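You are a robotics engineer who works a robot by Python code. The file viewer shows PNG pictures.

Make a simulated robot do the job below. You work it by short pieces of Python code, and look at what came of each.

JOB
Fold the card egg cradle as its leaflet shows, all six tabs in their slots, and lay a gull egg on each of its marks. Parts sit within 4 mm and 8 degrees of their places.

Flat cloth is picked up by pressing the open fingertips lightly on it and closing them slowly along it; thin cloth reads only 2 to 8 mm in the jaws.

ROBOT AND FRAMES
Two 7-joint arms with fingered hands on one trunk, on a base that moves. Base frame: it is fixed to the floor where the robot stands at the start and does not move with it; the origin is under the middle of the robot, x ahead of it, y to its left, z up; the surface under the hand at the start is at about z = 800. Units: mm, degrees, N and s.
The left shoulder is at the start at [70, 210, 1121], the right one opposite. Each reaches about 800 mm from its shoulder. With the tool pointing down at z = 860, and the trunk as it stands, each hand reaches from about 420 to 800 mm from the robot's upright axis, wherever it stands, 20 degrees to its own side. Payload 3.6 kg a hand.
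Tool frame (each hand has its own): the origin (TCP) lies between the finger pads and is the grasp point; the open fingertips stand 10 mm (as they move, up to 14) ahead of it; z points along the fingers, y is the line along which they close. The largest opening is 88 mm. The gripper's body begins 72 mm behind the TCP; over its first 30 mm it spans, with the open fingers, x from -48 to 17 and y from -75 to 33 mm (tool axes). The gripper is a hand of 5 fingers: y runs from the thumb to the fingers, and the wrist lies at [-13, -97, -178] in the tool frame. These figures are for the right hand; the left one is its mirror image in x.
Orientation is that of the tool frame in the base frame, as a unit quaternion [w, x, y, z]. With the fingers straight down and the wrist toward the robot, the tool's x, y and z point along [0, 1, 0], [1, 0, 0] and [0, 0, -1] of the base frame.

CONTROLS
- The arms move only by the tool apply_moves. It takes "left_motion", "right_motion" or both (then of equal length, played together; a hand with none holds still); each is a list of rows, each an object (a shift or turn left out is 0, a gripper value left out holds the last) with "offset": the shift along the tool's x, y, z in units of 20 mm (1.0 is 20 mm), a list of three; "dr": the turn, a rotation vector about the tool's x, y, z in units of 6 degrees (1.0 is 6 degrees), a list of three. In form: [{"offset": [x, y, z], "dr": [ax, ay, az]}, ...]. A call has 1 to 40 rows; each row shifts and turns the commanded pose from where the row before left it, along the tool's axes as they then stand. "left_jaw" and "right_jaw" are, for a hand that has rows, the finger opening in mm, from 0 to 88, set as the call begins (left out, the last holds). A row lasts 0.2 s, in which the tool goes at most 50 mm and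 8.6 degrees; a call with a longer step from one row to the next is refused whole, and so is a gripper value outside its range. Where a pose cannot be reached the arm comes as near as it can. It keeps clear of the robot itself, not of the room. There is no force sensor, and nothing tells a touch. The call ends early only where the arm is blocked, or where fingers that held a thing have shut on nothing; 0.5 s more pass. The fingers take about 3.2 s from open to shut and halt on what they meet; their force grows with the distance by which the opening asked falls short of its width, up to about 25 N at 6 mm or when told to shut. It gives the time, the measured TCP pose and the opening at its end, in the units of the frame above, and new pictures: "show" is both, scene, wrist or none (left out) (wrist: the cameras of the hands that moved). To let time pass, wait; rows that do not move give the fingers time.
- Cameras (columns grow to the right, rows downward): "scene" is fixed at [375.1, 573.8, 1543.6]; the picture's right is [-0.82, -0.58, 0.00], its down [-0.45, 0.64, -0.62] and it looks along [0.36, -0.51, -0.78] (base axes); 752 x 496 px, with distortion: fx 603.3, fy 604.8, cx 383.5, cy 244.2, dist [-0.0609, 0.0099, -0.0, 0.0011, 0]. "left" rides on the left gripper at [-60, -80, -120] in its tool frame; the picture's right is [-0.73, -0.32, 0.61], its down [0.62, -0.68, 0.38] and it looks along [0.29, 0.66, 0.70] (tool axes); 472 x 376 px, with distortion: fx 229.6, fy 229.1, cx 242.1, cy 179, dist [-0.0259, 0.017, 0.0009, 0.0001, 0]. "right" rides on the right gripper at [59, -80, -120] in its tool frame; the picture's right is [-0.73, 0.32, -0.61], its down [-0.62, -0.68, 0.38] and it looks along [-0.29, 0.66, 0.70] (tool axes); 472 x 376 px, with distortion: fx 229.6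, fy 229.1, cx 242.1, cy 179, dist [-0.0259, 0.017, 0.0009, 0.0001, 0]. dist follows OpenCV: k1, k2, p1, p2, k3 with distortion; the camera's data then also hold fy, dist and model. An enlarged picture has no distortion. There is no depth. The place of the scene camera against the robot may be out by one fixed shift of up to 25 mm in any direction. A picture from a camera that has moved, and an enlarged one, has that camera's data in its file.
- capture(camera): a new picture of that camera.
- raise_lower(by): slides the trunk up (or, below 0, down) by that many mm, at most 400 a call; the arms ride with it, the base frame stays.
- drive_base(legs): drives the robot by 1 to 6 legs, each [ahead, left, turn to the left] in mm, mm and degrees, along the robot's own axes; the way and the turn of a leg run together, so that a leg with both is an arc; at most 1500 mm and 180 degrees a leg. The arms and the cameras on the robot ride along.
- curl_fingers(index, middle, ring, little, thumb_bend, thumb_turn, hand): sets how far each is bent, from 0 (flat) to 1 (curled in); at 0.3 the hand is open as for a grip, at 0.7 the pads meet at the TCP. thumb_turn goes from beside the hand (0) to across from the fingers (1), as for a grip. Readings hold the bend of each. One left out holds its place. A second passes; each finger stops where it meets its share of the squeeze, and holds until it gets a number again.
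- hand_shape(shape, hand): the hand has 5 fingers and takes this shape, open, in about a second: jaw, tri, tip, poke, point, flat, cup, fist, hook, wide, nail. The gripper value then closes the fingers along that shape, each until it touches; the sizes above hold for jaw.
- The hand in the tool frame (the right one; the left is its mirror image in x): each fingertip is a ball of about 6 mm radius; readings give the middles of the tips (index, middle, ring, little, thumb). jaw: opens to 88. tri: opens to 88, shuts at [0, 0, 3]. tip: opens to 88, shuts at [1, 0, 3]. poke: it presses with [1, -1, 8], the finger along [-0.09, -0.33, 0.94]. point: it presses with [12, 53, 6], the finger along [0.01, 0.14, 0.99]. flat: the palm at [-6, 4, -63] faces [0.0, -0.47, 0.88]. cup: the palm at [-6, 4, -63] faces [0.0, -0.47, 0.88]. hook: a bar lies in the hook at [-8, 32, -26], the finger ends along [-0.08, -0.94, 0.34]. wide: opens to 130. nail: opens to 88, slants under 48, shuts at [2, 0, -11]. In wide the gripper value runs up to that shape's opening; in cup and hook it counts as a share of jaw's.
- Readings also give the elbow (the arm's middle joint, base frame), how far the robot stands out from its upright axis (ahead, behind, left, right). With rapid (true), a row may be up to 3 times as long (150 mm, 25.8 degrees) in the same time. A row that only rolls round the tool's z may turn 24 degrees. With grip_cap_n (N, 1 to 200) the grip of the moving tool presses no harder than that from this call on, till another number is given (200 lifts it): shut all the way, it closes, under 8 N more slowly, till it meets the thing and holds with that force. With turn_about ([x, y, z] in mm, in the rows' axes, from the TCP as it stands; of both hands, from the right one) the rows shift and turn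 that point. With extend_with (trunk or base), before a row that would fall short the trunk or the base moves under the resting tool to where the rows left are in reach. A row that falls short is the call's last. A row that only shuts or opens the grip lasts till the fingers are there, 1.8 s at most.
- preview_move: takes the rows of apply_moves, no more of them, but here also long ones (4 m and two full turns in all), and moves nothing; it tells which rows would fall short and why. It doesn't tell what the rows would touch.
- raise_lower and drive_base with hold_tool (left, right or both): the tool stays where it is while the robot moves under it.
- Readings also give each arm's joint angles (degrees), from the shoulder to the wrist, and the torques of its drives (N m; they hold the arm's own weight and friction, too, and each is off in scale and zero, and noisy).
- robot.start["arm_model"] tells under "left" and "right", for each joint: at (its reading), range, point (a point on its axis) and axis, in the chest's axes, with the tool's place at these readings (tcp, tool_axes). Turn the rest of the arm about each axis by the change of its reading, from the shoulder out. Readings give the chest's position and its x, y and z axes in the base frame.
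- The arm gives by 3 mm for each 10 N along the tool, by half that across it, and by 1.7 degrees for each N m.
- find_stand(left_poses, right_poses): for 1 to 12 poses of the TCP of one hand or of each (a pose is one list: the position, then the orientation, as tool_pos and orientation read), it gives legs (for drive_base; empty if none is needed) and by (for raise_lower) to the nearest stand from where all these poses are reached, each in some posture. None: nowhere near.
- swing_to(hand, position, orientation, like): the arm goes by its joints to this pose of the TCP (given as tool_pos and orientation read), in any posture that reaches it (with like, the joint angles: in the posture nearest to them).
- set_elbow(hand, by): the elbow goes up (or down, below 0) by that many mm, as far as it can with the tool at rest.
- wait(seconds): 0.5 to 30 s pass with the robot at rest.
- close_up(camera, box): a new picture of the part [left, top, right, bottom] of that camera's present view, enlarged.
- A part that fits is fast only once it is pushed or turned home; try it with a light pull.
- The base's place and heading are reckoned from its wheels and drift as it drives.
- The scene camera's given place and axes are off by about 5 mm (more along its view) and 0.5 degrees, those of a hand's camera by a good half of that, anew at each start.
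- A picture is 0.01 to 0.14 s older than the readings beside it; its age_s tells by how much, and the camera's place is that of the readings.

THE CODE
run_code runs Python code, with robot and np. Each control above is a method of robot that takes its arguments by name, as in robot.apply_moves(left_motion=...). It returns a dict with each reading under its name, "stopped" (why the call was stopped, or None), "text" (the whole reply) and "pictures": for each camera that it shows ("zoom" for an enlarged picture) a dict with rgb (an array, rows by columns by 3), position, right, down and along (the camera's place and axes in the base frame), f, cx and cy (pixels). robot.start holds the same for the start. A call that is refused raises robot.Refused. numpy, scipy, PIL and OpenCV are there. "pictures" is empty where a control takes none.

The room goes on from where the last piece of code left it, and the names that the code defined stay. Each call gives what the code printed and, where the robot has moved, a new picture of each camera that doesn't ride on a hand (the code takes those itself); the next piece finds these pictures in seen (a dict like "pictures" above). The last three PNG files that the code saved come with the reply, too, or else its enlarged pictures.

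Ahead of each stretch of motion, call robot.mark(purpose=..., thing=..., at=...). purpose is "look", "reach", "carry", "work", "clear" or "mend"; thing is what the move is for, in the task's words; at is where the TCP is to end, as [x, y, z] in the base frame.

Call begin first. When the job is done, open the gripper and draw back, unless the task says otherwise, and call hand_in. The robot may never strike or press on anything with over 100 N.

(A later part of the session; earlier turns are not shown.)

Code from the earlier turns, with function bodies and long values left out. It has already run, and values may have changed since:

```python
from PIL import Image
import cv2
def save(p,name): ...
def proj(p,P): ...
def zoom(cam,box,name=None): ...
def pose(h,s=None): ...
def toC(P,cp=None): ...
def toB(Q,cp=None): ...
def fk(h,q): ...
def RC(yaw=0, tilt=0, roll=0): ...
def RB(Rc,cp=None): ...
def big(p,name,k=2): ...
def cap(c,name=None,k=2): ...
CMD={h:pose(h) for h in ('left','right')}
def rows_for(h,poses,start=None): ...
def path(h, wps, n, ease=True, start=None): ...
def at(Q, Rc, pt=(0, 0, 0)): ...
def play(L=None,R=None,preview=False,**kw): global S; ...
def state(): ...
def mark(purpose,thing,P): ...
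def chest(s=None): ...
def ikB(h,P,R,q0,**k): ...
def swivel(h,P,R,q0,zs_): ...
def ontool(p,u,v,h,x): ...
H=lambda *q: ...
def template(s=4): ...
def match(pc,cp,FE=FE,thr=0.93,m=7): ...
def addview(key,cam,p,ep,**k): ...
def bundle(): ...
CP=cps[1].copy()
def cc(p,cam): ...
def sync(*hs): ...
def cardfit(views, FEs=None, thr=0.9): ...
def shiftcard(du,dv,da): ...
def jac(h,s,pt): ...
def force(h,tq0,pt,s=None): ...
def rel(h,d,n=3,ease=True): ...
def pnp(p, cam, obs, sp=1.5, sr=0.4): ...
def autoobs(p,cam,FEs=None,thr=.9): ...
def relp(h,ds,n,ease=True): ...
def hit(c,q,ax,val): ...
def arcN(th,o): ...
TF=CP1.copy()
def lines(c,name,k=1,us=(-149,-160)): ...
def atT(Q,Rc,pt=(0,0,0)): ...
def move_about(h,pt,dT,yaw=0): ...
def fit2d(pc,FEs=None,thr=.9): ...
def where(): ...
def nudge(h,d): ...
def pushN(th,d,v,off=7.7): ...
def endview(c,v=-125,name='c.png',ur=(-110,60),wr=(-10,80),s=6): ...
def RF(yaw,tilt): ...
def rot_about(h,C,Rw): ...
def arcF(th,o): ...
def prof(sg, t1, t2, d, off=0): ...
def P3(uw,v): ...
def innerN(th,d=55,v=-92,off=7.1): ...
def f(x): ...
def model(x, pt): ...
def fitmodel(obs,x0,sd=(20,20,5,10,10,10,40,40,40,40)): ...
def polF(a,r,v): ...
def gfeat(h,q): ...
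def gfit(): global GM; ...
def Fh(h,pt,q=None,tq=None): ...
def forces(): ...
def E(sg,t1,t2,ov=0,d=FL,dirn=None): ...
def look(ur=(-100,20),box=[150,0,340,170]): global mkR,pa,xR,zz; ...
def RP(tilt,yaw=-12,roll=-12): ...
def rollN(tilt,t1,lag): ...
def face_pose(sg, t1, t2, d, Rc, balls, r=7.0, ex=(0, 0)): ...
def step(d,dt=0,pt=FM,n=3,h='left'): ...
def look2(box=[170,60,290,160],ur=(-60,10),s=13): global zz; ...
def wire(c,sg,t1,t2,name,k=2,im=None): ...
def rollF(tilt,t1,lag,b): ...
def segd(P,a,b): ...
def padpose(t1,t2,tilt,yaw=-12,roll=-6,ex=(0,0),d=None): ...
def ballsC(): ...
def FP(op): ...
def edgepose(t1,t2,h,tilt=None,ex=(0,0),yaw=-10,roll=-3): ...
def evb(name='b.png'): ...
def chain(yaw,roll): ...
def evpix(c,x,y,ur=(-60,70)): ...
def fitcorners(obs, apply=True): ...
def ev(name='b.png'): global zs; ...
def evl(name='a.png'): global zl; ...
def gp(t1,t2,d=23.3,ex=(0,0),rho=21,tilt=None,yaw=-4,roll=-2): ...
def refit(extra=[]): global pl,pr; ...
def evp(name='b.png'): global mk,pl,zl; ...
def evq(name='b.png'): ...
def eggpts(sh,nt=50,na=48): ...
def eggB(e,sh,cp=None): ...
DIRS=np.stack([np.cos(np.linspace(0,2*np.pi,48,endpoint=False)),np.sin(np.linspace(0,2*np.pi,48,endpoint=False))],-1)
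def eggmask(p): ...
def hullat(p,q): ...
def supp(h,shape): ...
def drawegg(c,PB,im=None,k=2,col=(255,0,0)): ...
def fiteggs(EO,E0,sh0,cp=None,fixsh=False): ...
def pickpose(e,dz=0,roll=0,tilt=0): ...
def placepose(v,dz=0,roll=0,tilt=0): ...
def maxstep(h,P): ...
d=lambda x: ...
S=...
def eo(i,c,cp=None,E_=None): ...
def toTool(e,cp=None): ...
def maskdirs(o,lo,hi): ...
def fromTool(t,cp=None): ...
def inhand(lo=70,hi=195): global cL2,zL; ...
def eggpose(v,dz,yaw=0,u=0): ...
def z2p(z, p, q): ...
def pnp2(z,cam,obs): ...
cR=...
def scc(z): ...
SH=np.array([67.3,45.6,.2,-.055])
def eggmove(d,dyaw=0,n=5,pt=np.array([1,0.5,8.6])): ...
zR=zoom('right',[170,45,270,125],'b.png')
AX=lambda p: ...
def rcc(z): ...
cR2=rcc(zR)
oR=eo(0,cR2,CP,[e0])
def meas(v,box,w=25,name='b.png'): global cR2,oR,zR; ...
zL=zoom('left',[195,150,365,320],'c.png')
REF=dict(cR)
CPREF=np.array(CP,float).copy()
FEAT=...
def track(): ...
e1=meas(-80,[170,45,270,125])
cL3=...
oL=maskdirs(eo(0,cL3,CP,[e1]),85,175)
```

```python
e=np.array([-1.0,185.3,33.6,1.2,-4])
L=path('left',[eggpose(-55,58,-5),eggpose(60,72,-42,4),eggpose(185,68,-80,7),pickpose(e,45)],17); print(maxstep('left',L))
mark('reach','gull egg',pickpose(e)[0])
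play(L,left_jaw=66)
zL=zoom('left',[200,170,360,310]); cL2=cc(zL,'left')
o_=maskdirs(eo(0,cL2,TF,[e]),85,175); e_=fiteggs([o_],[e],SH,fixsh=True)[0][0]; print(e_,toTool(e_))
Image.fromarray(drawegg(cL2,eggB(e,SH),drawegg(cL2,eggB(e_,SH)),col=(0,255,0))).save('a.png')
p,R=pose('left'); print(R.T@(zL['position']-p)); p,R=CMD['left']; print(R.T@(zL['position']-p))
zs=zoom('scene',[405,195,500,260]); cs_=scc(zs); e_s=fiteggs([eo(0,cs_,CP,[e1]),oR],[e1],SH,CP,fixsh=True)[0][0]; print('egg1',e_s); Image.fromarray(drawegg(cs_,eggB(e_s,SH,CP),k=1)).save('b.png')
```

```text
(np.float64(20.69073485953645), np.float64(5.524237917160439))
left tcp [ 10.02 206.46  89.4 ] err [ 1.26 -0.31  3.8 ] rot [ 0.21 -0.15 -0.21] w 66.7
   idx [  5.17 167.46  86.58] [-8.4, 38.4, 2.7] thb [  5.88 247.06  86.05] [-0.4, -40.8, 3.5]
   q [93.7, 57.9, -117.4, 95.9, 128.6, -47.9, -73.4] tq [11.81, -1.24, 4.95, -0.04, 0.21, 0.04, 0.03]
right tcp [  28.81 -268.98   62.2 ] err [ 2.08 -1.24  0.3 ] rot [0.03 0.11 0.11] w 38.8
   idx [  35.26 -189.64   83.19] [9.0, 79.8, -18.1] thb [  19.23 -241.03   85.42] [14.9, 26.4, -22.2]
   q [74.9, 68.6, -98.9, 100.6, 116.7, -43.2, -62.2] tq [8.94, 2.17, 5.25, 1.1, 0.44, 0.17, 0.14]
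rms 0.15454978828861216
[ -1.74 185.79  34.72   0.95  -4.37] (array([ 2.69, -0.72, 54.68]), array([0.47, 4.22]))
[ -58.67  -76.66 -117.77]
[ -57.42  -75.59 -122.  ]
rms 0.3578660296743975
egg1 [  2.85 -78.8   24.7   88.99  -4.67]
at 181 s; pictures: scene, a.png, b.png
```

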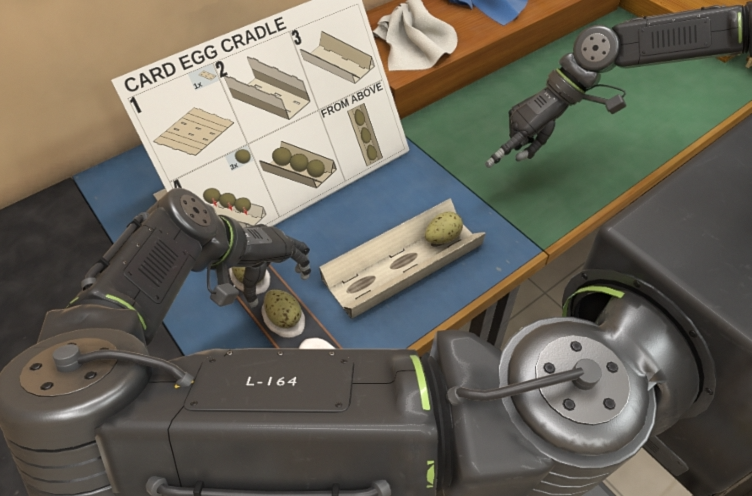

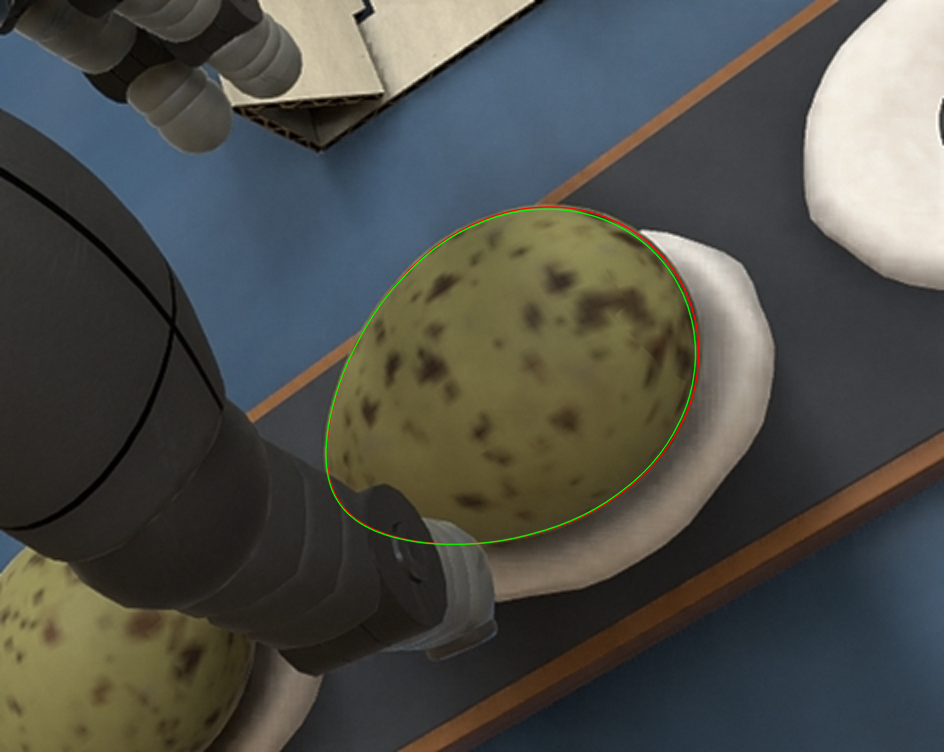

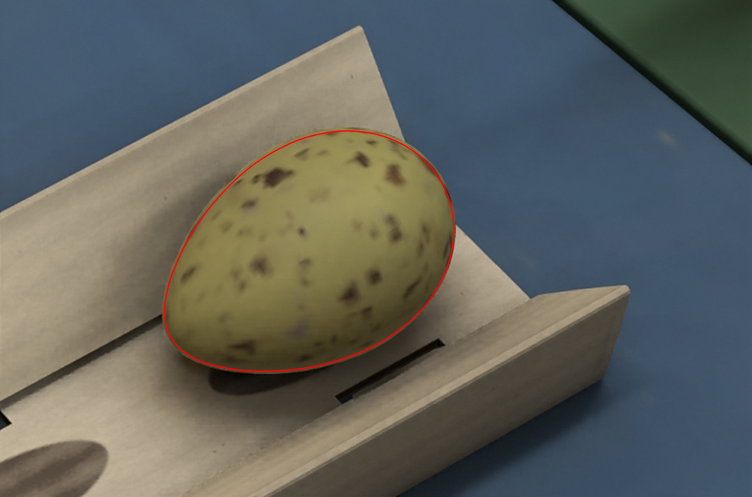

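```python
def toolmove(d,n):
    p,R=CMD['left']; return path('left',[(p+R@np.array(d,float),R)],n)
play(toolmove([-0.5,-1.2,44.6],5),left_jaw=56)
play([CMD['left']]*4,left_jaw=36,grip_cap_n=6); print(S['left_fingertips'])
def inhand2():
    e_,o_=inhand(60,205); p,R=pose('left'); t=toTool(e_,CP)[0]+np.array([-60,-80,-120])-R.T@(zL['position']-p); print('cam-consistent',t); return e_,o_,t
e_,o_,t=inhand2()
if 38<S['left_gripper_width']<46 and t[2]<11:
    mark('carry','gull egg',eggpose(0,0)[0])
    play(rel('left',[0,0,22],4)); e_,o_,t=inhand2()
```

```text
left tcp [  8.51 207.59  42.8 ] err [ 0.36 -0.33  1.8 ] rot [ 0.32 -0.16 -0.21] w 56.7
   idx [  3.8  173.54  39.23] [-7.8, 33.5, 3.4] thb [  5.61 241.28  39.89] [0.2, -33.8, 3.1]
   q [86.5, 55.8, -116.0, 91.8, 128.6, -44.7, -77.8] tq [11.9, -0.19, 4.69, 0.54, 0.25, 0.09, 0.06]
right tcp [  28.81 -268.98   62.1 ] err [ 2.08 -1.24  0.2 ] rot [0.03 0.11 0.11] w 38.8
   idx [  35.26 -189.64   83.09] [9.0, 79.8, -18.1] thb [  19.23 -241.03   85.32] [14.9, 26.4, -22.2]
   q [74.9, 68.6, -98.9, 100.6, 116.7, -43.2, -62.2] tq [9.12, 1.74, 5.09, 1.25, 0.41, 0.2, 0.16]
left tcp [  8.51 207.59  42.8 ] err [ 0.36 -0.33  1.8 ] rot [ 0.32 -0.16 -0.21] w 40.5
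   idx [  2.79 180.17  39.77] [-8.2, 26.8, 2.9] thb [  5.75 234.36  40.75] [-0.3, -26.9, 2.2]
   q [86.5, 55.8, -116.0, 91.8, 128.6, -44.7, -77.7] tq [12.2, 0.05, 4.87, 0.52, 0.29, 0.08, 0.05]
right tcp [  28.81 -268.98   62.1 ] err [ 2.08 -1.24  0.2 ] rot [0.03 0.11 0.11] w 38.8
   idx [  35.26 -189.64   83.09] [9.0, 79.8, -18.1] thb [  19.23 -241.03   85.32] [14.9, 26.4, -22.2]
   q [74.9, 68.6, -98.9, 100.6, 116.7, -43.2, -62.2] tq [8.96, 2.31, 4.92, 1.29, 0.45, 0.17, 0.15]
[[-8.2, 26.8, 2.9], [6.7, 25.9, 2.5], [21.0, -6.3, -51.1], [30.2, -6.3, -56.5], [-0.3, -26.9, 2.2]]
rms 0.116661877305527
in hand [ 12.79 206.19  32.92   0.01  -8.85] (array([4.15, 1.84, 9.86]), array([5.29, 8.66]))
cam-consistent [ 1.32 -0.83  8.46]
left tcp [  8.97 206.69  64.6 ] err [ 0.81 -1.22  1.6 ] rot [ 0.32 -0.16 -0.21] w 40.5
   idx [  3.25 179.27  61.57] [-8.2, 26.8, 2.9] thb [  6.2  233.46  62.55] [-0.3, -26.9, 2.2]
   q [91.6, 56.8, -118.4, 94.1, 129.5, -45.9, -76.0] tq [12.95, -1.09, 4.64, 0.14, 0.38, 0.0, 0.04]
right tcp [  28.85 -269.07   62.2 ] err [ 2.12 -1.33  0.3 ] rot [0.03 0.11 0.11] w 38.8
   idx [  35.3  -189.73   83.19] [9.0, 79.8, -18.1] thb [  19.27 -241.13   85.42] [14.9, 26.4, -22.2]
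   q [75.3, 68.8, -98.9, 100.9, 116.6, -43.5, -61.9] tq [9.24, 2.0, 5.45, 1.14, 0.5, 0.15, 0.15]
rms 0.13207810390190908
in hand [ 13.44 205.34  55.6   -2.47  -9.57] (array([4.36, 1.81, 8.98]), array([7.77, 9.37]))
cam-consistent [ 1.28 -0.26  8.98]
at 186 s; pictures: scene, a.png
```

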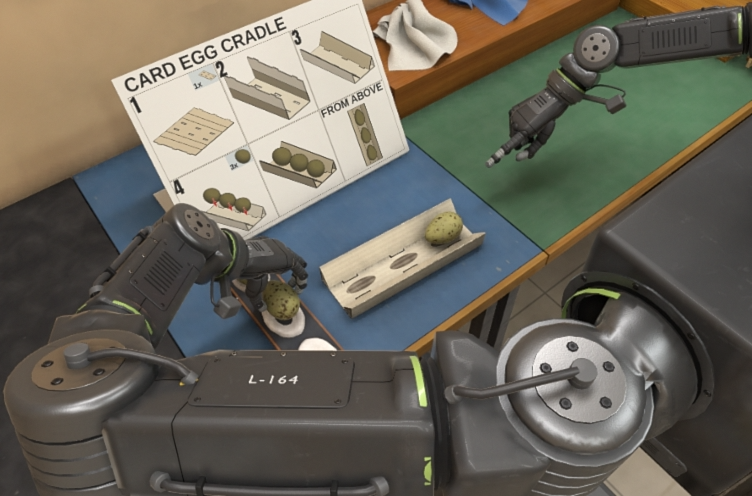

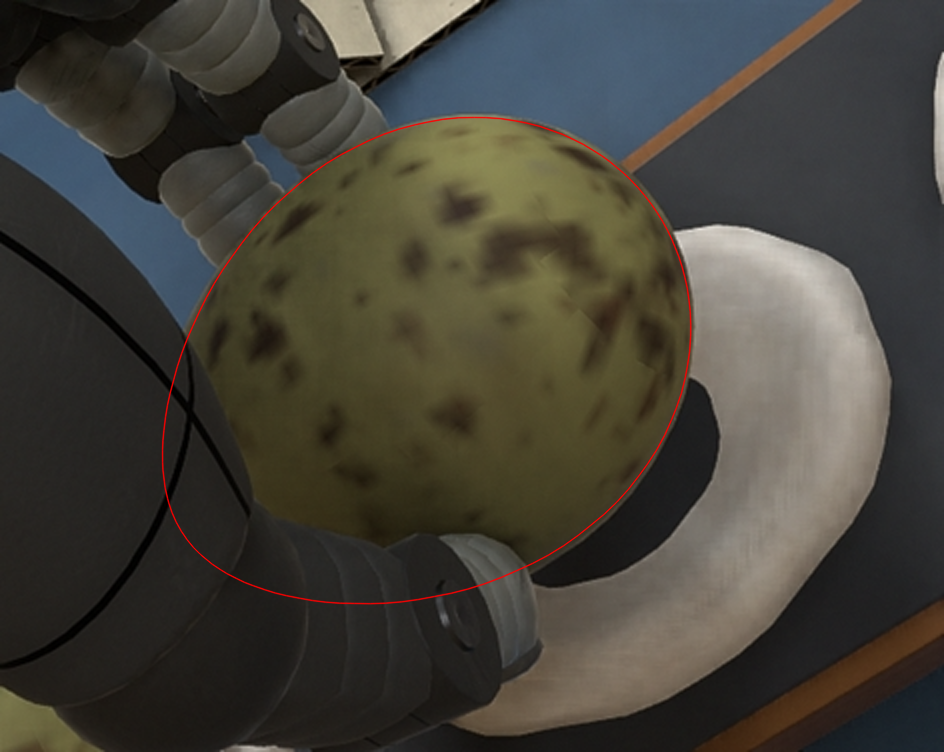

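```python
EI=np.array([-2.2,0.3,8.8])
def eggpose(v,dz,yaw=1.5,u=-1,tilt=-2): return at([u,v,25+dz],RC(yaw,tilt,0),EI)
L=path('left',[eggpose(185,57,-76,10,0),eggpose(90,66,-33,3,0),eggpose(12,48,-2,-1),eggpose(0,14)],16); print(maxstep('left',L))
mark('carry','gull egg',eggpose(0,0)[0])
play(L); print(S['left_fingertips'])
zL=zoom('left',[195,130,385,320],'a.png'); zR=zoom('right',[170,25,290,125],'b.png'); pl=cap('left','c.png')
```

```text
(np.float64(21.949697648334904), np.float64(6.1381725885080645))
left tcp [ 1.29  0.34 48.8 ] err [ 2.96 -1.84  1.02] rot [ 0.11  0.49 -0.11] w 40.5
   idx [28.39 -7.07 46.72] [-8.2, 26.8, 2.9] thb [-25.5   -0.69  45.71] [-0.3, -26.9, 2.2]
   q [86.4, 20.9, -118.4, 116.5, 32.4, -76.1, 111.5] tq [13.51, -0.76, 4.59, 0.96, -0.47, -0.07, 0.04]
right tcp [  28.84 -269.61   62.  ] err [ 2.11 -1.87  0.1 ] rot [-0.08  0.14  0.  ] w 38.8
   idx [  35.14 -190.3    83.15] [9.0, 79.8, -18.1] thb [  19.21 -241.73   85.28] [14.9, 26.4, -22.2]
   q [75.3, 68.8, -98.9, 101.0, 116.6, -43.5, -61.8] tq [8.93, 2.05, 4.79, 0.89, 0.45, 0.17, 0.05]
[[-8.2, 26.8, 2.9], [6.7, 25.9, 2.5], [20.8, -3.9, -55.5], [30.6, -5.7, -60.1], [-0.3, -26.9, 2.2]]
at 190 s; pictures: scene, a.png, b.png, c.png
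```

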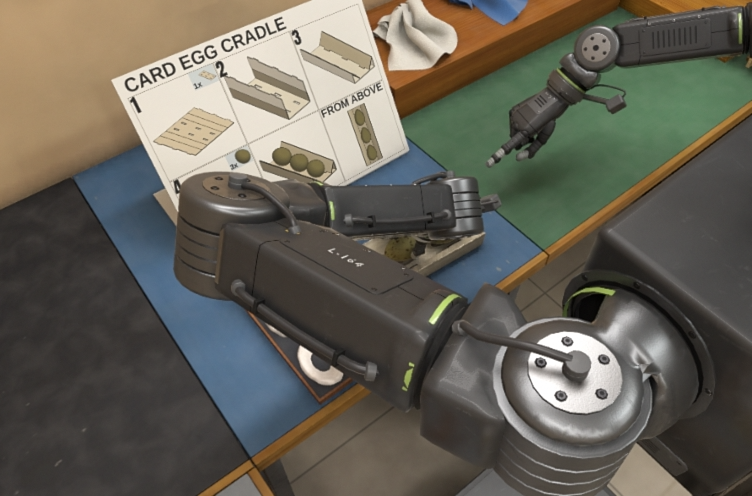

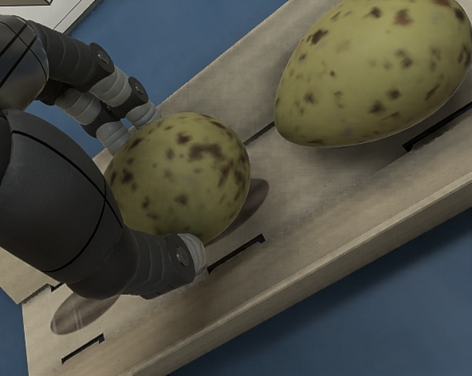

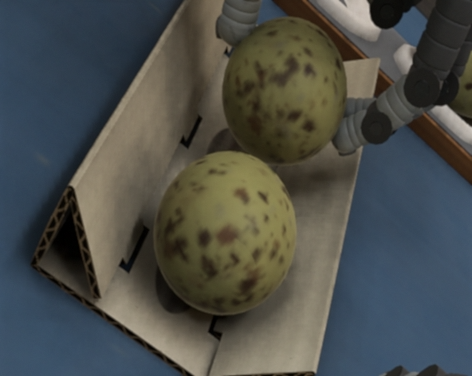

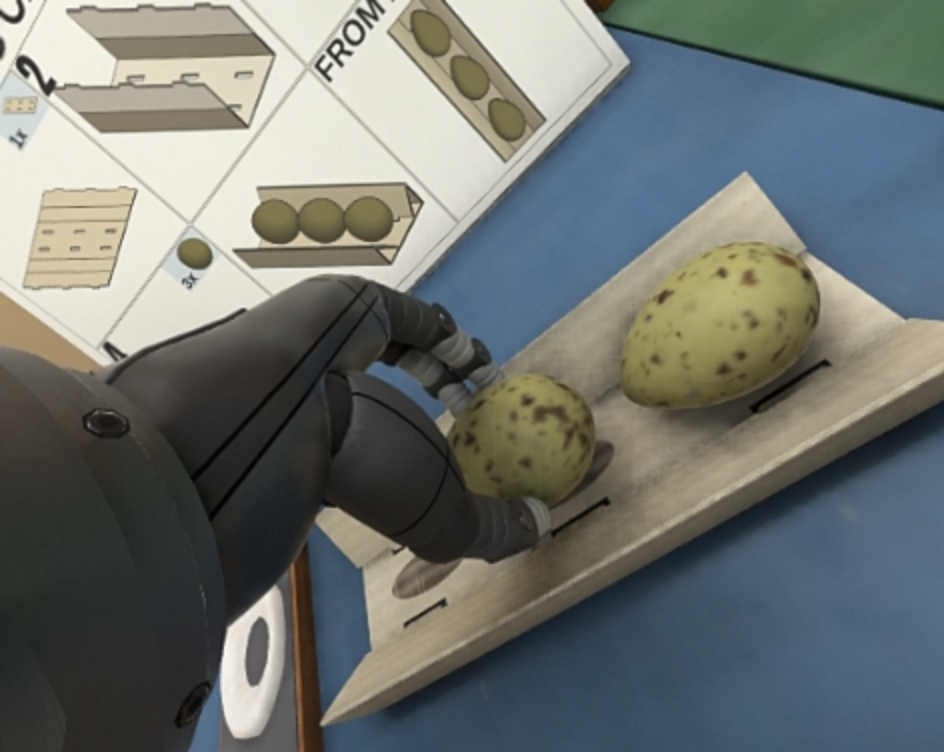

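```python
def edgeobs(c,e,sh,win=2.0,occ=[]):
    # points of the outline, searched along the normals of the model's outline
    PB=eggB(e,sh,CP); q=proj(c,PB); Z=(PB.mean(0)-c['position'])@c['along']; ppm=c['f']/Z
    im=cv2.GaussianBlur(c['rgb'].astype(np.float32),(0,0),.7); F=(im[...,1]-im[...,2])/(im[...,1]+8)+1.2*(im[...,1]-im[...,0])/(im[...,1]+8)
    s=np.zeros(48); ok=np.zeros(48,bool); t=np.arange(-win*ppm,win*ppm,.25)
    for k,d in enumerate(DIRS):
        q0=q[(q@d).argmax()]; tn=np.array([-d[1],d[0]])
        if any(cv2.pointPolygonTest(h,(float(q0[0]),float(q0[1])),True)>-2.5*ppm for h in occ): continue
        G=(q0+t[:,None,None]*d+np.linspace(-1,1,5)[None,:,None]*ppm*tn).astype(np.float32)
        if G.min()<1 or G[...,0].max()>F.shape[1]-2 or G[...,1].max()>F.shape[0]-2: continue
        pf=cv2.remap(F,G[...,0],G[...,1],cv2.INTER_LINEAR).mean(1); g=-np.gradient(pf); g=np.convolve(g,np.ones(5)/5,'same'); i=g.argmax()
        n=len(t)//5
        if pf[:n].mean()-pf[-n:].mean()<.12 or i<3 or i>len(t)-4: continue
        s[k]=q0@d+t[i]; ok[k]=True
    return (0,c,(s,ok))
def hullof(c,e,sh=None): return cv2.convexHull(proj(c,eggB(e,SH if sh is None else sh,CP)).astype(np.float32))
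def fitegg(views,e,sh=None,free=False):
    sh=SH if sh is None else sh
    for win in (4,2.5,1.8):
        O=[]
        for c,occ,md in views:
            o_=edgeobs(c,e,sh,win,occ)
            for m in md: o_=maskdirs(o_,*m)
            O.append(o_)
        E_,sh2=fiteggs(O,[e],sh,CP,fixsh=not(free and win<2)); e=E_[0]
    print('egg',e,sh2,[int(o_[2][1].sum()) for o_ in O]); return e,sh2
def lz(cp_,p,z):
    B=AX(cp_)@AX(p).T@AX(z); c=dict(z); c['position']=cp_['position']; c['right'],c['down'],c['along']=B.T; return c
track()
cP,_=pnp2(pl,'left',[((-16.1,-101.7,2),H(826,361)),((-16.1,-74.1,2),H(750,407)),((-16.1,-13.8,2),H(604,497)),((-16.1,13.8,2),H(553,529)),((-16.1,74.1,2),H(442,600)),((-16.1,101.7,2),H(404,623)),((43.3,-125,31.8),H(746,171)),((-44,125,31.8),H(322,722))])
z1=lz(cP,pl,zoom('left',[295,105,425,220])); z2=lz(cP,pl,zoom('left',[205,170,325,280])); r2=rcc(zoom('right',[195,20,290,96])); r1=rcc(zoom('right',[185,50,275,120]))
eA,shA=fitegg([(z1,[],[]),(r1,[],[(255,320)])],e1); fitegg([(z1,[],[]),(r1,[],[(255,320)]),(cs_,[],[])],e1,free=True)
eB,shB=fitegg([(z2,[],[(60,205)]),(r2,[hullof(r2,eA)],[])],np.array([0,0,39,90,-4.]))
Image.fromarray(drawegg(z1,eggB(eA,SH,CP))).save('a.png'); Image.fromarray(drawegg(z2,eggB(eB,SH,CP))).save('b.png'); Image.fromarray(drawegg(r2,eggB(eB,SH,CP),drawegg(r2,eggB(eA,SH,CP)))).save('c.png')
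```

```text
6
shift [-0.12  0.03  0.1 ] res [ 0.04 -0.06 -0.05 -0.01  0.02 -0.01  0.01  0.08  0.02  0.01 -0.04 -0.01]
card in table frame [-28.22 -20.46   0.  ] -3.744194418117324
left [ 0.69 -1.5  -2.18 -0.35  0.    0.14] max 1.7758999474738542
rms 0.9298756600958056
rms 0.5679131935073918
rms 0.5786529758681043
egg [  2.61 -78.75  25.44  92.21   0.79] [67.3  45.6   0.2  -0.05] [40, 37]
rms 0.8309531261580683
rms 0.555236037113085
rms 0.4025516879214397
egg [  2.71 -78.47  25.46  89.85  -4.28] [68.1  45.94  0.2  -0.06] [42, 29, 48]
rms 0.6429628829542826
rms 0.6617515368403023
rms 0.468778385772388
egg [ 0.33 -1.12 41.08 85.87 -7.48] [67.3  45.6   0.2  -0.05] [26, 39]
at 190 s; pictures: a.png, b.png, c.png
```

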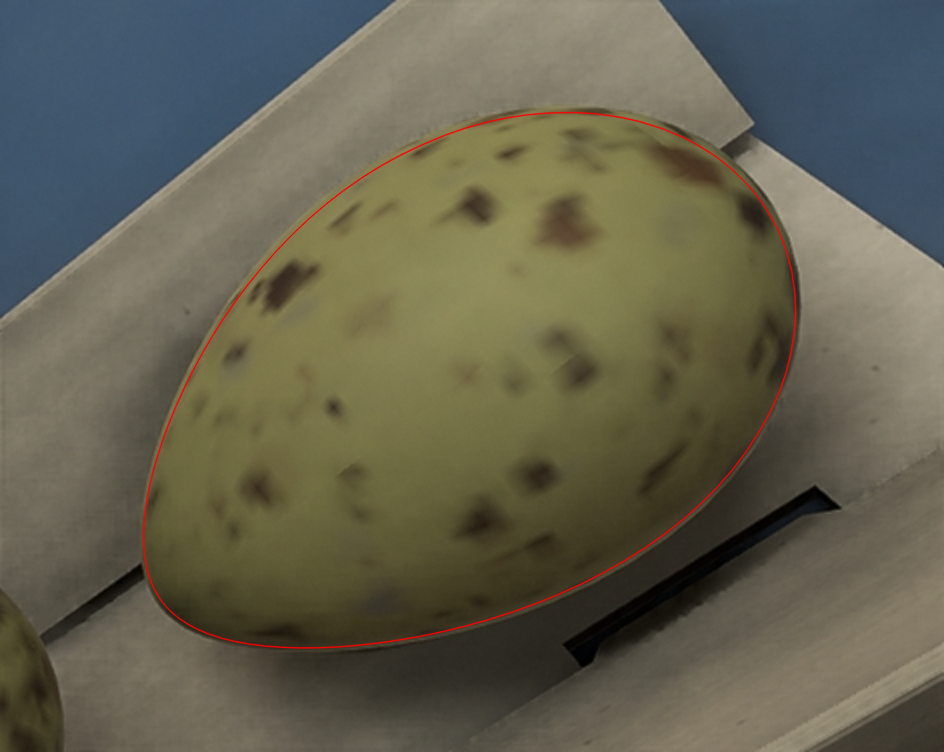

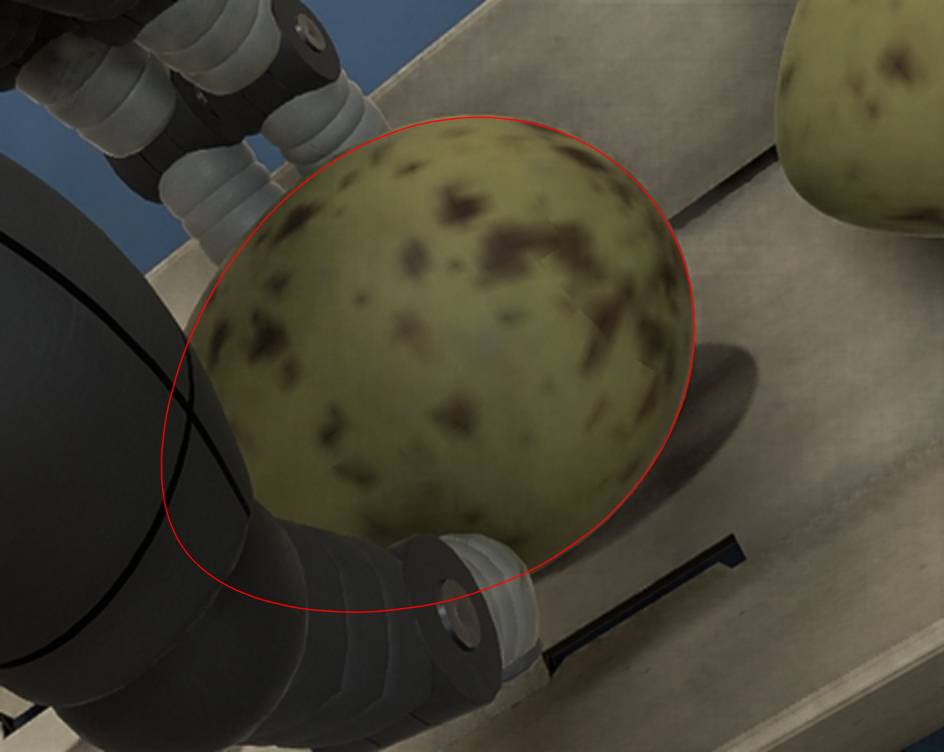

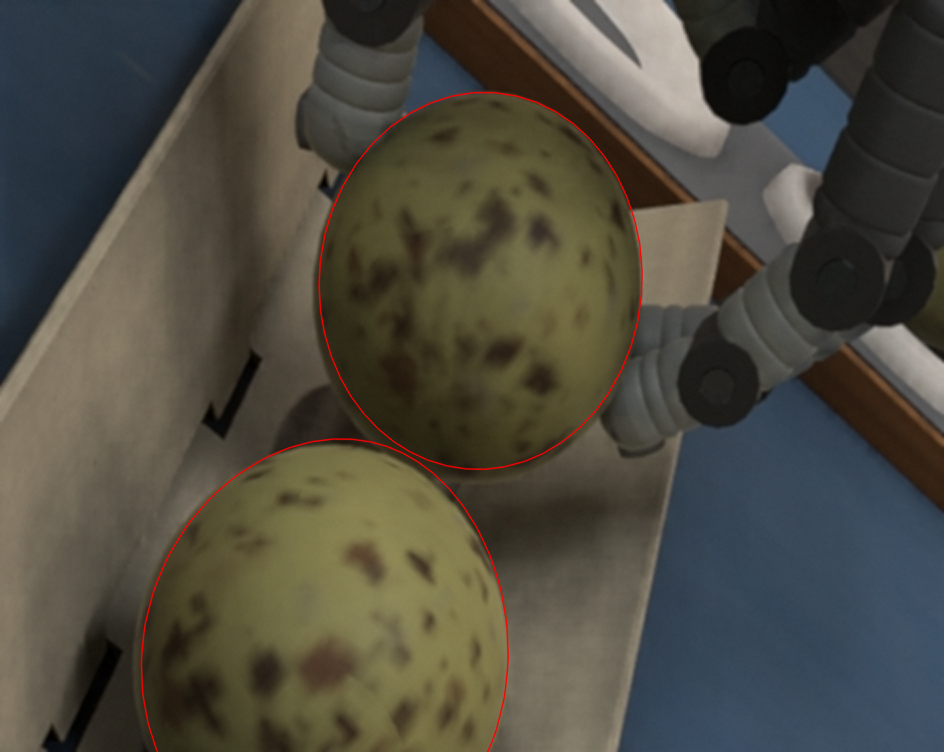

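```python
SH=np.array([68.1,46.1,.2,-.06])
play(eggmove([-1.3,0.6,-15.0],1.5,4)); forces()
track()
pl=cap('left','a.png'); r2=rcc(zoom('right',[195,20,290,96]))
eB,_=fitegg([(r2,[hullof(r2,eA)],[])],np.array([-1,-.5,26,89,-5.])); Image.fromarray(drawegg(r2,eggB(eB,SH,CP))).save('c.png')
zL=zoom('left',[205,170,325,280],'b.png')
```

```text
left tcp [-1.77  2.19 34.2 ] err [ 1.04 -0.54  1.42] rot [ 0.08  0.31 -0.08] w 40.5
   idx [25.5  -4.58 32.16] [-8.2, 26.8, 2.9] thb [-28.53   0.51  31.1 ] [-0.3, -26.9, 2.2]
   q [87.1, 18.7, -122.2, 114.9, 32.0, -74.8, 115.9] tq [12.3, -0.9, 4.19, 1.38, -0.49, -0.2, 0.1]
right tcp [  28.52 -269.79   61.9 ] err [ 2.14 -1.97  0.  ] rot [-0.08  0.14  0.  ] w 38.8
   idx [  34.96 -190.49   83.05] [9.0, 79.8, -18.1] thb [  18.94 -241.89   85.18] [14.9, 26.4, -22.2]
   q [75.3, 68.7, -98.9, 100.9, 116.6, -43.4, -61.9] tq [8.73, 1.52, 4.83, 0.89, 0.45, 0.19, 0.1]
F left [ 0.59  0.11 -0.12] F right [ 0.15  0.25 -0.  ]
4
shift [-0.03 -0.35 -0.  ] res [ 0.01 -0.01  0.    0.01 -0.04 -0.01  0.03  0.01]
card in table frame [-28.27 -20.81   0.  ] -3.7489635746492667
rms 0.7455700128807781
rms 0.6011691462467027
rms 0.39265997297588207
egg [-0.55  0.8  25.18 90.61 -0.56] [68.1  46.1   0.2  -0.06] [30]
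at 191 s; pictures: scene, a.png, c.png, b.png
```

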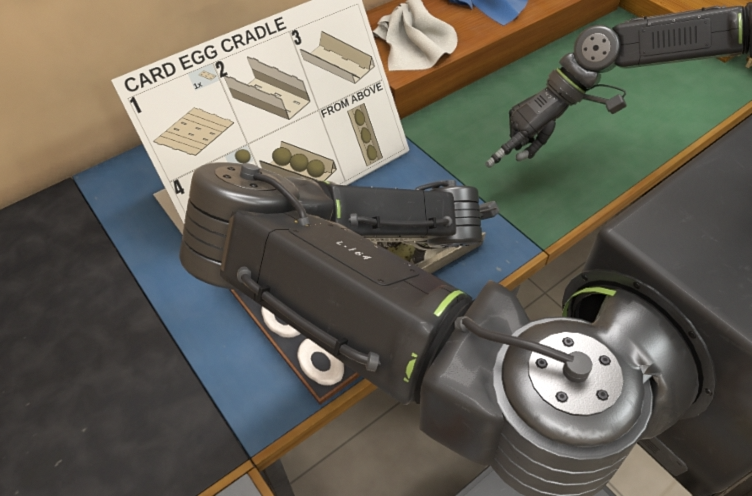

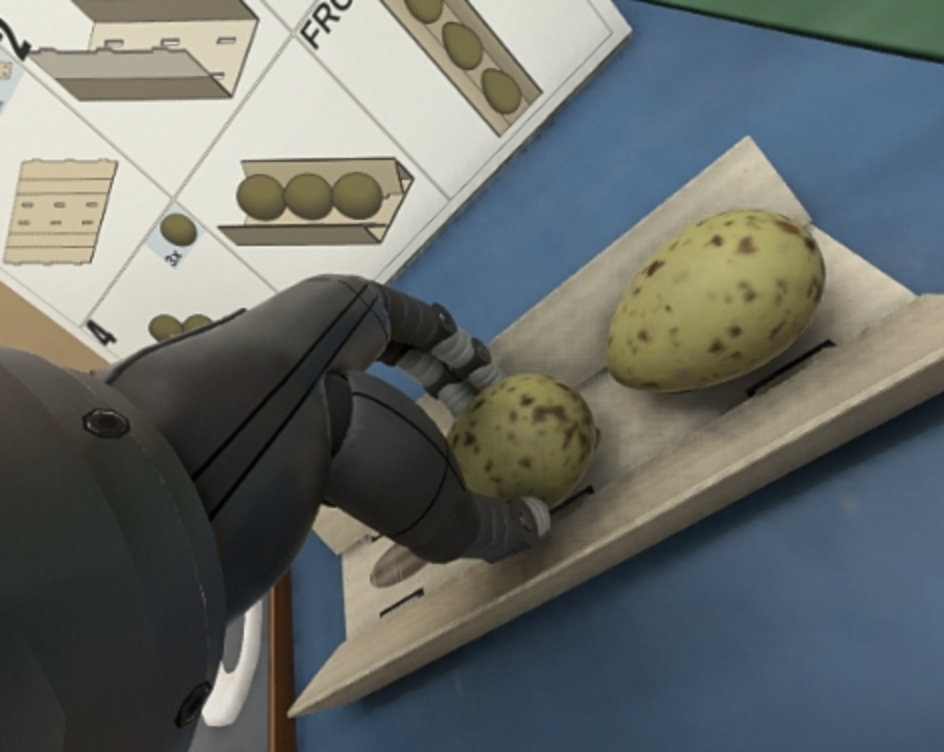

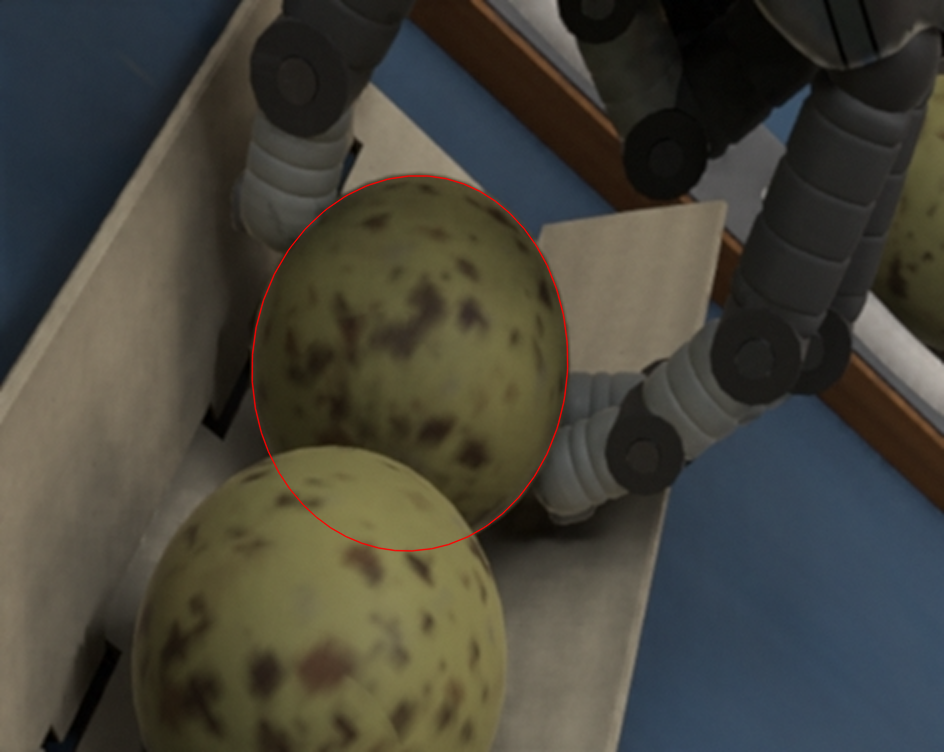

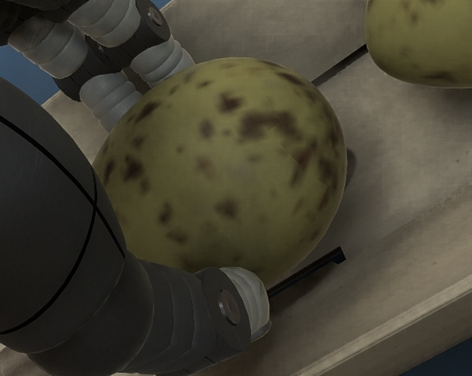

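```python
mark('clear','gull egg',eggpose(0,35)[0])
L=[CMD['left']]*3+rel('left',[0,0,35],6)
play(L,left_jaw=48); print(S['left_fingertips'])
track()
pl=cap('left','a.png'); r2=rcc(zoom('right',[195,20,290,96]))
eB,_=fitegg([(r2,[hullof(r2,eA)],[])],np.array([0,0,25.3,89,-4.])); Image.fromarray(drawegg(r2,eggB(eB,SH,CP))).save('c.png')
```

```text
left tcp [-1.26  1.55 68.7 ] err [ 1.53 -1.53  0.92] rot [0.24 0.28 0.08] w 47.2
   idx [28.99 -4.54 65.48] [-7.6, 29.8, 4.1] thb [-31.1    1.19  65.59] [1.1, -29.9, 2.2]
   q [94.1, 18.3, -122.7, 118.4, 37.7, -74.4, 117.0] tq [13.49, -0.82, 4.55, 0.49, -0.42, -0.26, 0.03]
right tcp [  28.57 -269.43   61.9 ] err [ 2.14 -1.97  0.  ] rot [-0.08  0.14  0.  ] w 38.8
   idx [  35.   -190.14   83.05] [9.0, 79.8, -18.1] thb [  18.98 -241.54   85.18] [14.9, 26.4, -22.2]
   q [75.2, 68.7, -98.9, 100.8, 116.7, -43.4, -61.9] tq [8.67, 1.31, 5.04, 0.99, 0.43, 0.19, 0.09]
[[-7.6, 29.8, 4.1], [7.0, 29.6, 2.2], [21.4, -5.9, -45.5], [30.8, -6.6, -52.1], [1.1, -29.9, 2.2]]
5
shift [ 0.04  0.13 -0.02] res [-0.03  0.04  0.01 -0.03 -0.01  0.04  0.02 -0.01  0.02 -0.03]
card in table frame [-28.22 -20.68   0.  ] -3.768287345767842
rms 0.4245038983732061
rms 0.48657864370964293
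rms 0.305048214722842
egg [-1.1   0.74 25.26 88.87 -4.3 ] [68.1  46.1   0.2  -0.06] [31]
at 194 s; pictures: scene, a.png, c.png
```

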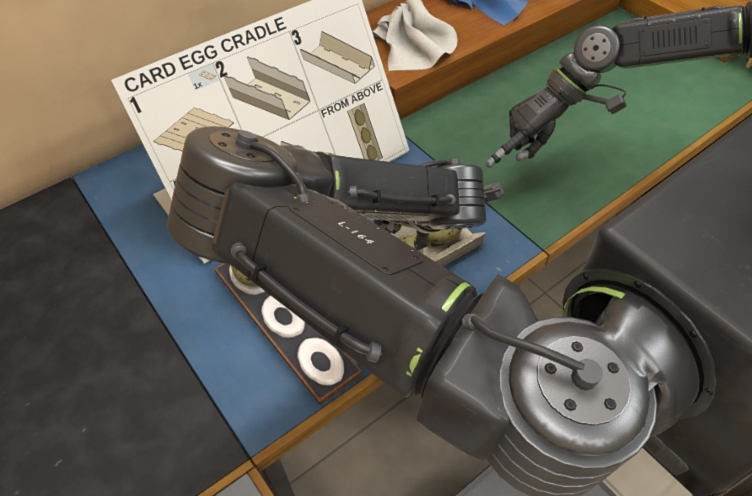

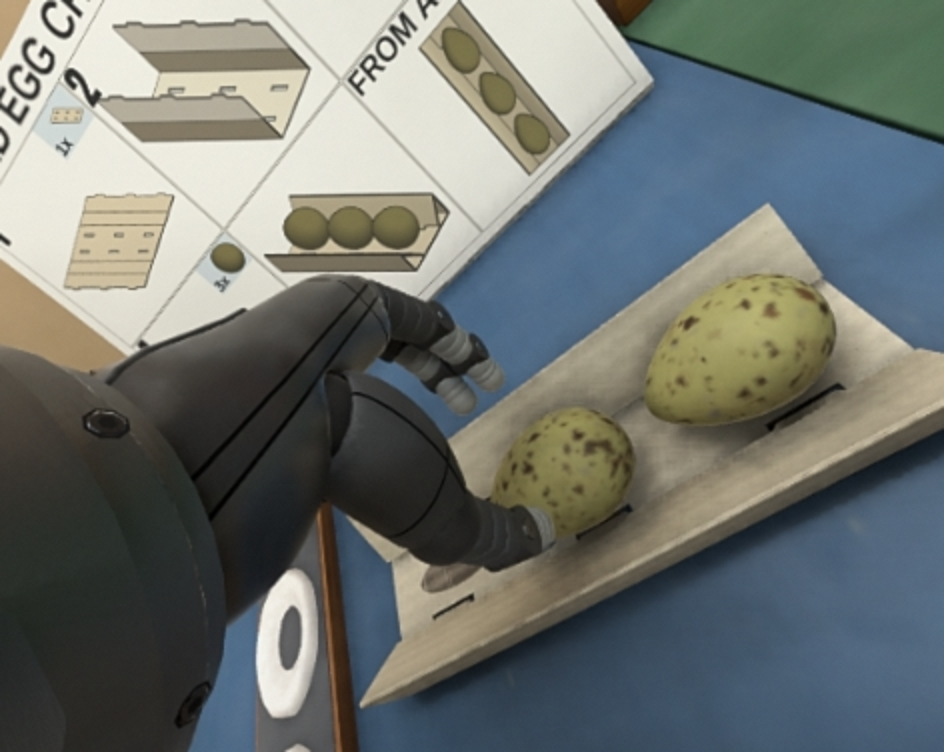

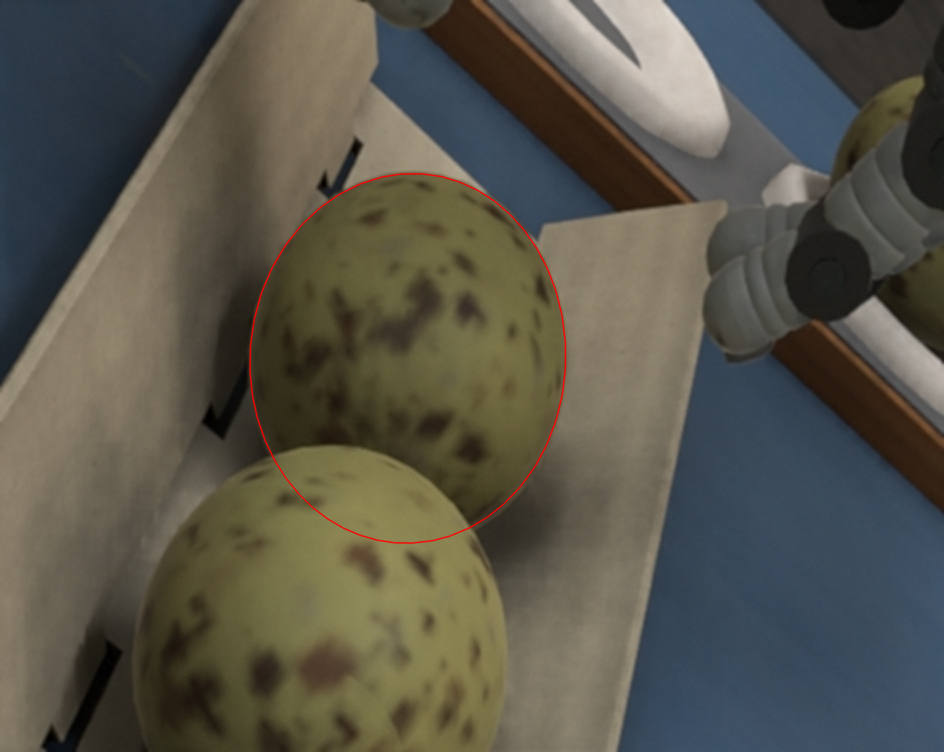

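```python
e=np.array([92.2,188.2,33.8,1.2,-4])
L=path('left',[eggpose(20,56,-4,2),eggpose(105,70,-42,35,0),eggpose(198,66,-80,88,0),pickpose(e,45)],16); print(maxstep('left',L),toC(L[-1][0]))
print(robot.preview_move(left_motion=rows_for('left',L))['text'][:100])
mark('reach','gull egg',pickpose(e)[0])
play(L,left_jaw=66)
zL=zoom('left',[200,170,360,310]); cL2=cc(zL,'left'); SH1=np.array([67.3,45.6,.2,-.055])
o_=maskdirs(eo(0,cL2,TF,[e]),85,175); e_=fiteggs([o_],[e],SH1,fixsh=True)[0][0]; p,R=pose('left'); print(e_,toTool(e_),toTool(e_)[0]+np.array([-60,-80,-120])-R.T@(zL['position']-p))
Image.fromarray(drawegg(cL2,eggB(e,SH1),drawegg(cL2,eggB(e_,SH1)),col=(0,255,0))).save('a.png')
zs=zoom('scene',[360,190,500,290],'b.png')
```

```text
(np.float64(20.23375391149166), np.float64(5.9872497874627015)) [101.95 215.96  85.8 ]
every row is in reach
left fingertips at the last pose, as now bent (base frame): [[813.0, 222.0, 88
left tcp [102.26 216.15  89.3 ] err [0.31 0.19 3.5 ] rot [ 0.29 -0.39 -0.44] w 66.2
   idx [ 97.41 176.84  84.76] [-8.5, 38.7, 4.4] thb [ 99.35 255.26  87.7 ] [0.8, -39.2, 1.8]
   q [82.5, 43.9, -101.4, 66.5, 130.0, -61.9, -81.1] tq [14.74, 0.42, 4.38, 0.5, 0.33, 0.1, 0.07]
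right tcp [  28.69 -268.89   62.1 ] err [ 2.21 -1.3   0.2 ] rot [-0.11  0.03  0.  ] w 38.8
   idx [  35.06 -189.59   83.28] [9.0, 79.8, -18.1] thb [  19.05 -241.     85.36] [14.9, 26.4, -22.2]
   q [74.7, 68.5, -99.1, 100.5, 116.8, -42.9, -62.4] tq [9.09, 2.39, 5.29, 1.08, 0.44, 0.17, 0.05]
rms 0.10633742239819942
[ 92.03 187.46  33.49   2.2   -1.82] (array([ 4.37,  1.22, 55.78]), array([-0.56,  1.44])) [ 3.05 -1.98 53.69]
at 197 s; pictures: scene, a.png, b.png
```

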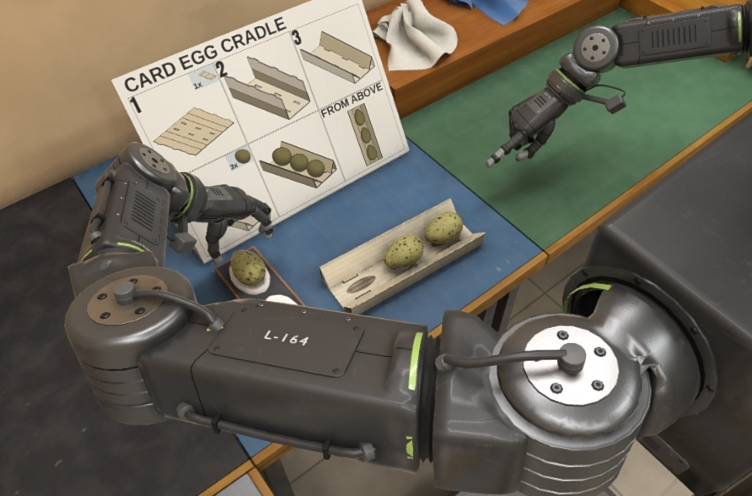

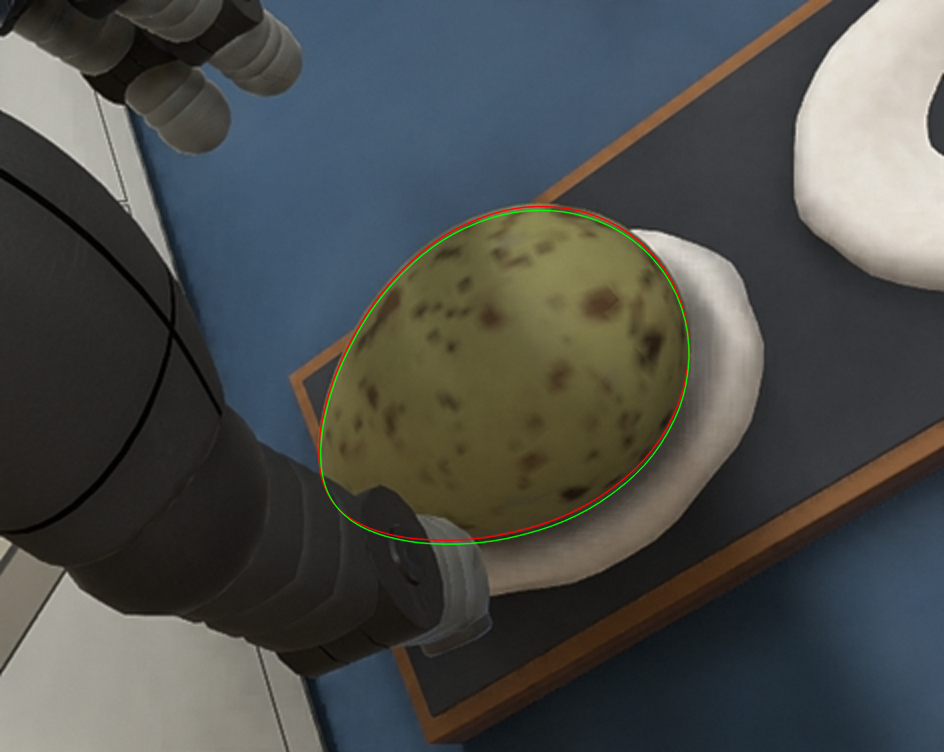

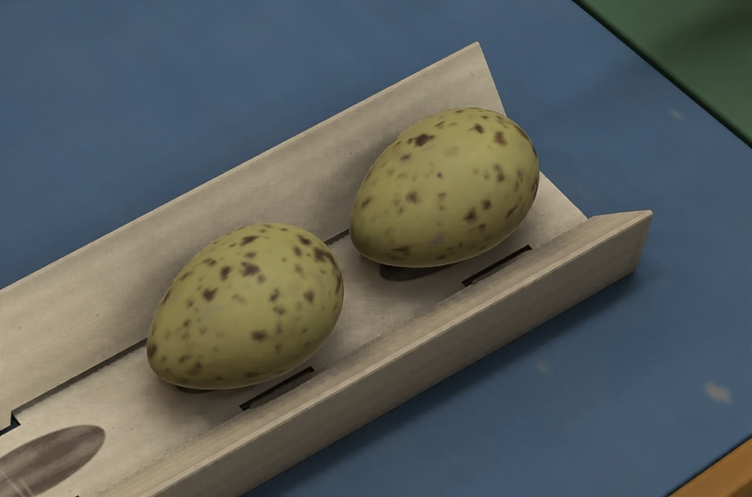

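```python
play(toolmove([0.7,-0.4,45.0],5),left_jaw=56)
play([CMD['left']]*4,left_jaw=36,grip_cap_n=6); print(S['left_fingertips'])
SHk=SH; SH=SH1
e_,o_,t=inhand2()
if 38<S['left_gripper_width']<46 and t[2]<11:
    mark('carry','gull egg',eggpose(80,0)[0])
    play(rel('left',[0,0,22],4)); e_,o_,t=inhand2()
SH=SHk
```

```text
left tcp [103.79 217.48  43.6 ] err [1.17 1.07 2.8 ] rot [ 0.41 -0.4  -0.44] w 56.0
   idx [ 98.86 182.19  39.51] [-8.2, 34.7, 3.9] thb [100.46 251.34  40.64] [-0.1, -34.0, 3.2]
   q [76.5, 41.0, -99.6, 60.6, 129.7, -60.3, -85.7] tq [14.61, 1.33, 4.29, 0.62, 0.3, 0.11, 0.09]
right tcp [  28.63 -269.01   62.  ] err [ 2.15 -1.43  0.1 ] rot [-0.11  0.03  0.  ] w 38.8
   idx [  35.   -189.72   83.18] [9.0, 79.8, -18.1] thb [  18.99 -241.13   85.26] [14.9, 26.4, -22.2]
   q [74.7, 68.5, -99.1, 100.5, 116.8, -42.9, -62.5] tq [8.73, 2.06, 4.76, 1.06, 0.42, 0.16, 0.06]
left tcp [103.58 217.73  43.4 ] err [0.97 1.31 2.6 ] rot [ 0.29 -0.39 -0.44] w 39.6
   idx [ 98.25 192.13  40.02] [-7.7, 25.0, 3.3] thb [101.56 245.37  41.24] [0.6, -27.7, 2.3]
   q [76.5, 41.0, -99.7, 60.7, 129.7, -60.3, -85.7] tq [15.44, 0.84, 4.18, 0.28, 0.38, 0.02, 0.06]
right tcp [  28.6  -268.92   62.1 ] err [ 2.12 -1.33  0.2 ] rot [-0.11  0.03  0.  ] w 38.8
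   idx [  34.96 -189.63   83.28] [9.0, 79.8, -18.1] thb [  18.96 -241.03   85.36] [14.9, 26.4, -22.2]
   q [74.7, 68.5, -99.1, 100.5, 116.8, -42.9, -62.5] tq [9.11, 1.84, 5.44, 1.26, 0.41, 0.26, 0.13]
[[-7.7, 25.0, 3.3], [6.2, 22.9, 2.6], [21.0, -6.1, -52.5], [29.7, -6.0, -56.8], [0.6, -27.7, 2.3]]
rms 0.12038588483317683
in hand [106.87 218.01  34.19   3.04  -4.7 ] (array([3.36, 0.07, 9.19]), array([2.38, 4.3 ]))
cam-consistent [ 1.32 -2.81  8.21]
left tcp [103.08 215.4   64.3 ] err [ 0.47 -1.02  1.5 ] rot [ 0.31 -0.27 -0.44] w 39.6
   idx [ 97.76 189.8   60.9 ] [-7.7, 25.0, 3.3] thb [101.06 243.04  62.15] [0.6, -27.7, 2.3]
   q [78.7, 42.6, -99.2, 63.8, 128.6, -61.3, -82.9] tq [15.78, 1.15, 4.28, 0.42, 0.32, 0.06, 0.06]
right tcp [  28.6  -268.92   62.  ] err [ 2.12 -1.33  0.1 ] rot [-0.11  0.03  0.  ] w 38.8
   idx [  34.96 -189.63   83.18] [9.0, 79.8, -18.1] thb [  18.96 -241.03   85.26] [14.9, 26.4, -22.2]
   q [74.7, 68.5, -99.1, 100.5, 116.8, -42.9, -62.5] tq [9.12, 1.99, 5.19, 1.34, 0.41, 0.15, 0.15]
rms 0.15241474660482332
in hand [106.21 216.69  55.29   1.24  -5.81] (array([ 3.28, -0.94,  9.  ]), array([4.2 , 5.52]))
cam-consistent [ 0.78 -1.97  9.  ]
at 202 s; pictures: scene, a.png
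```

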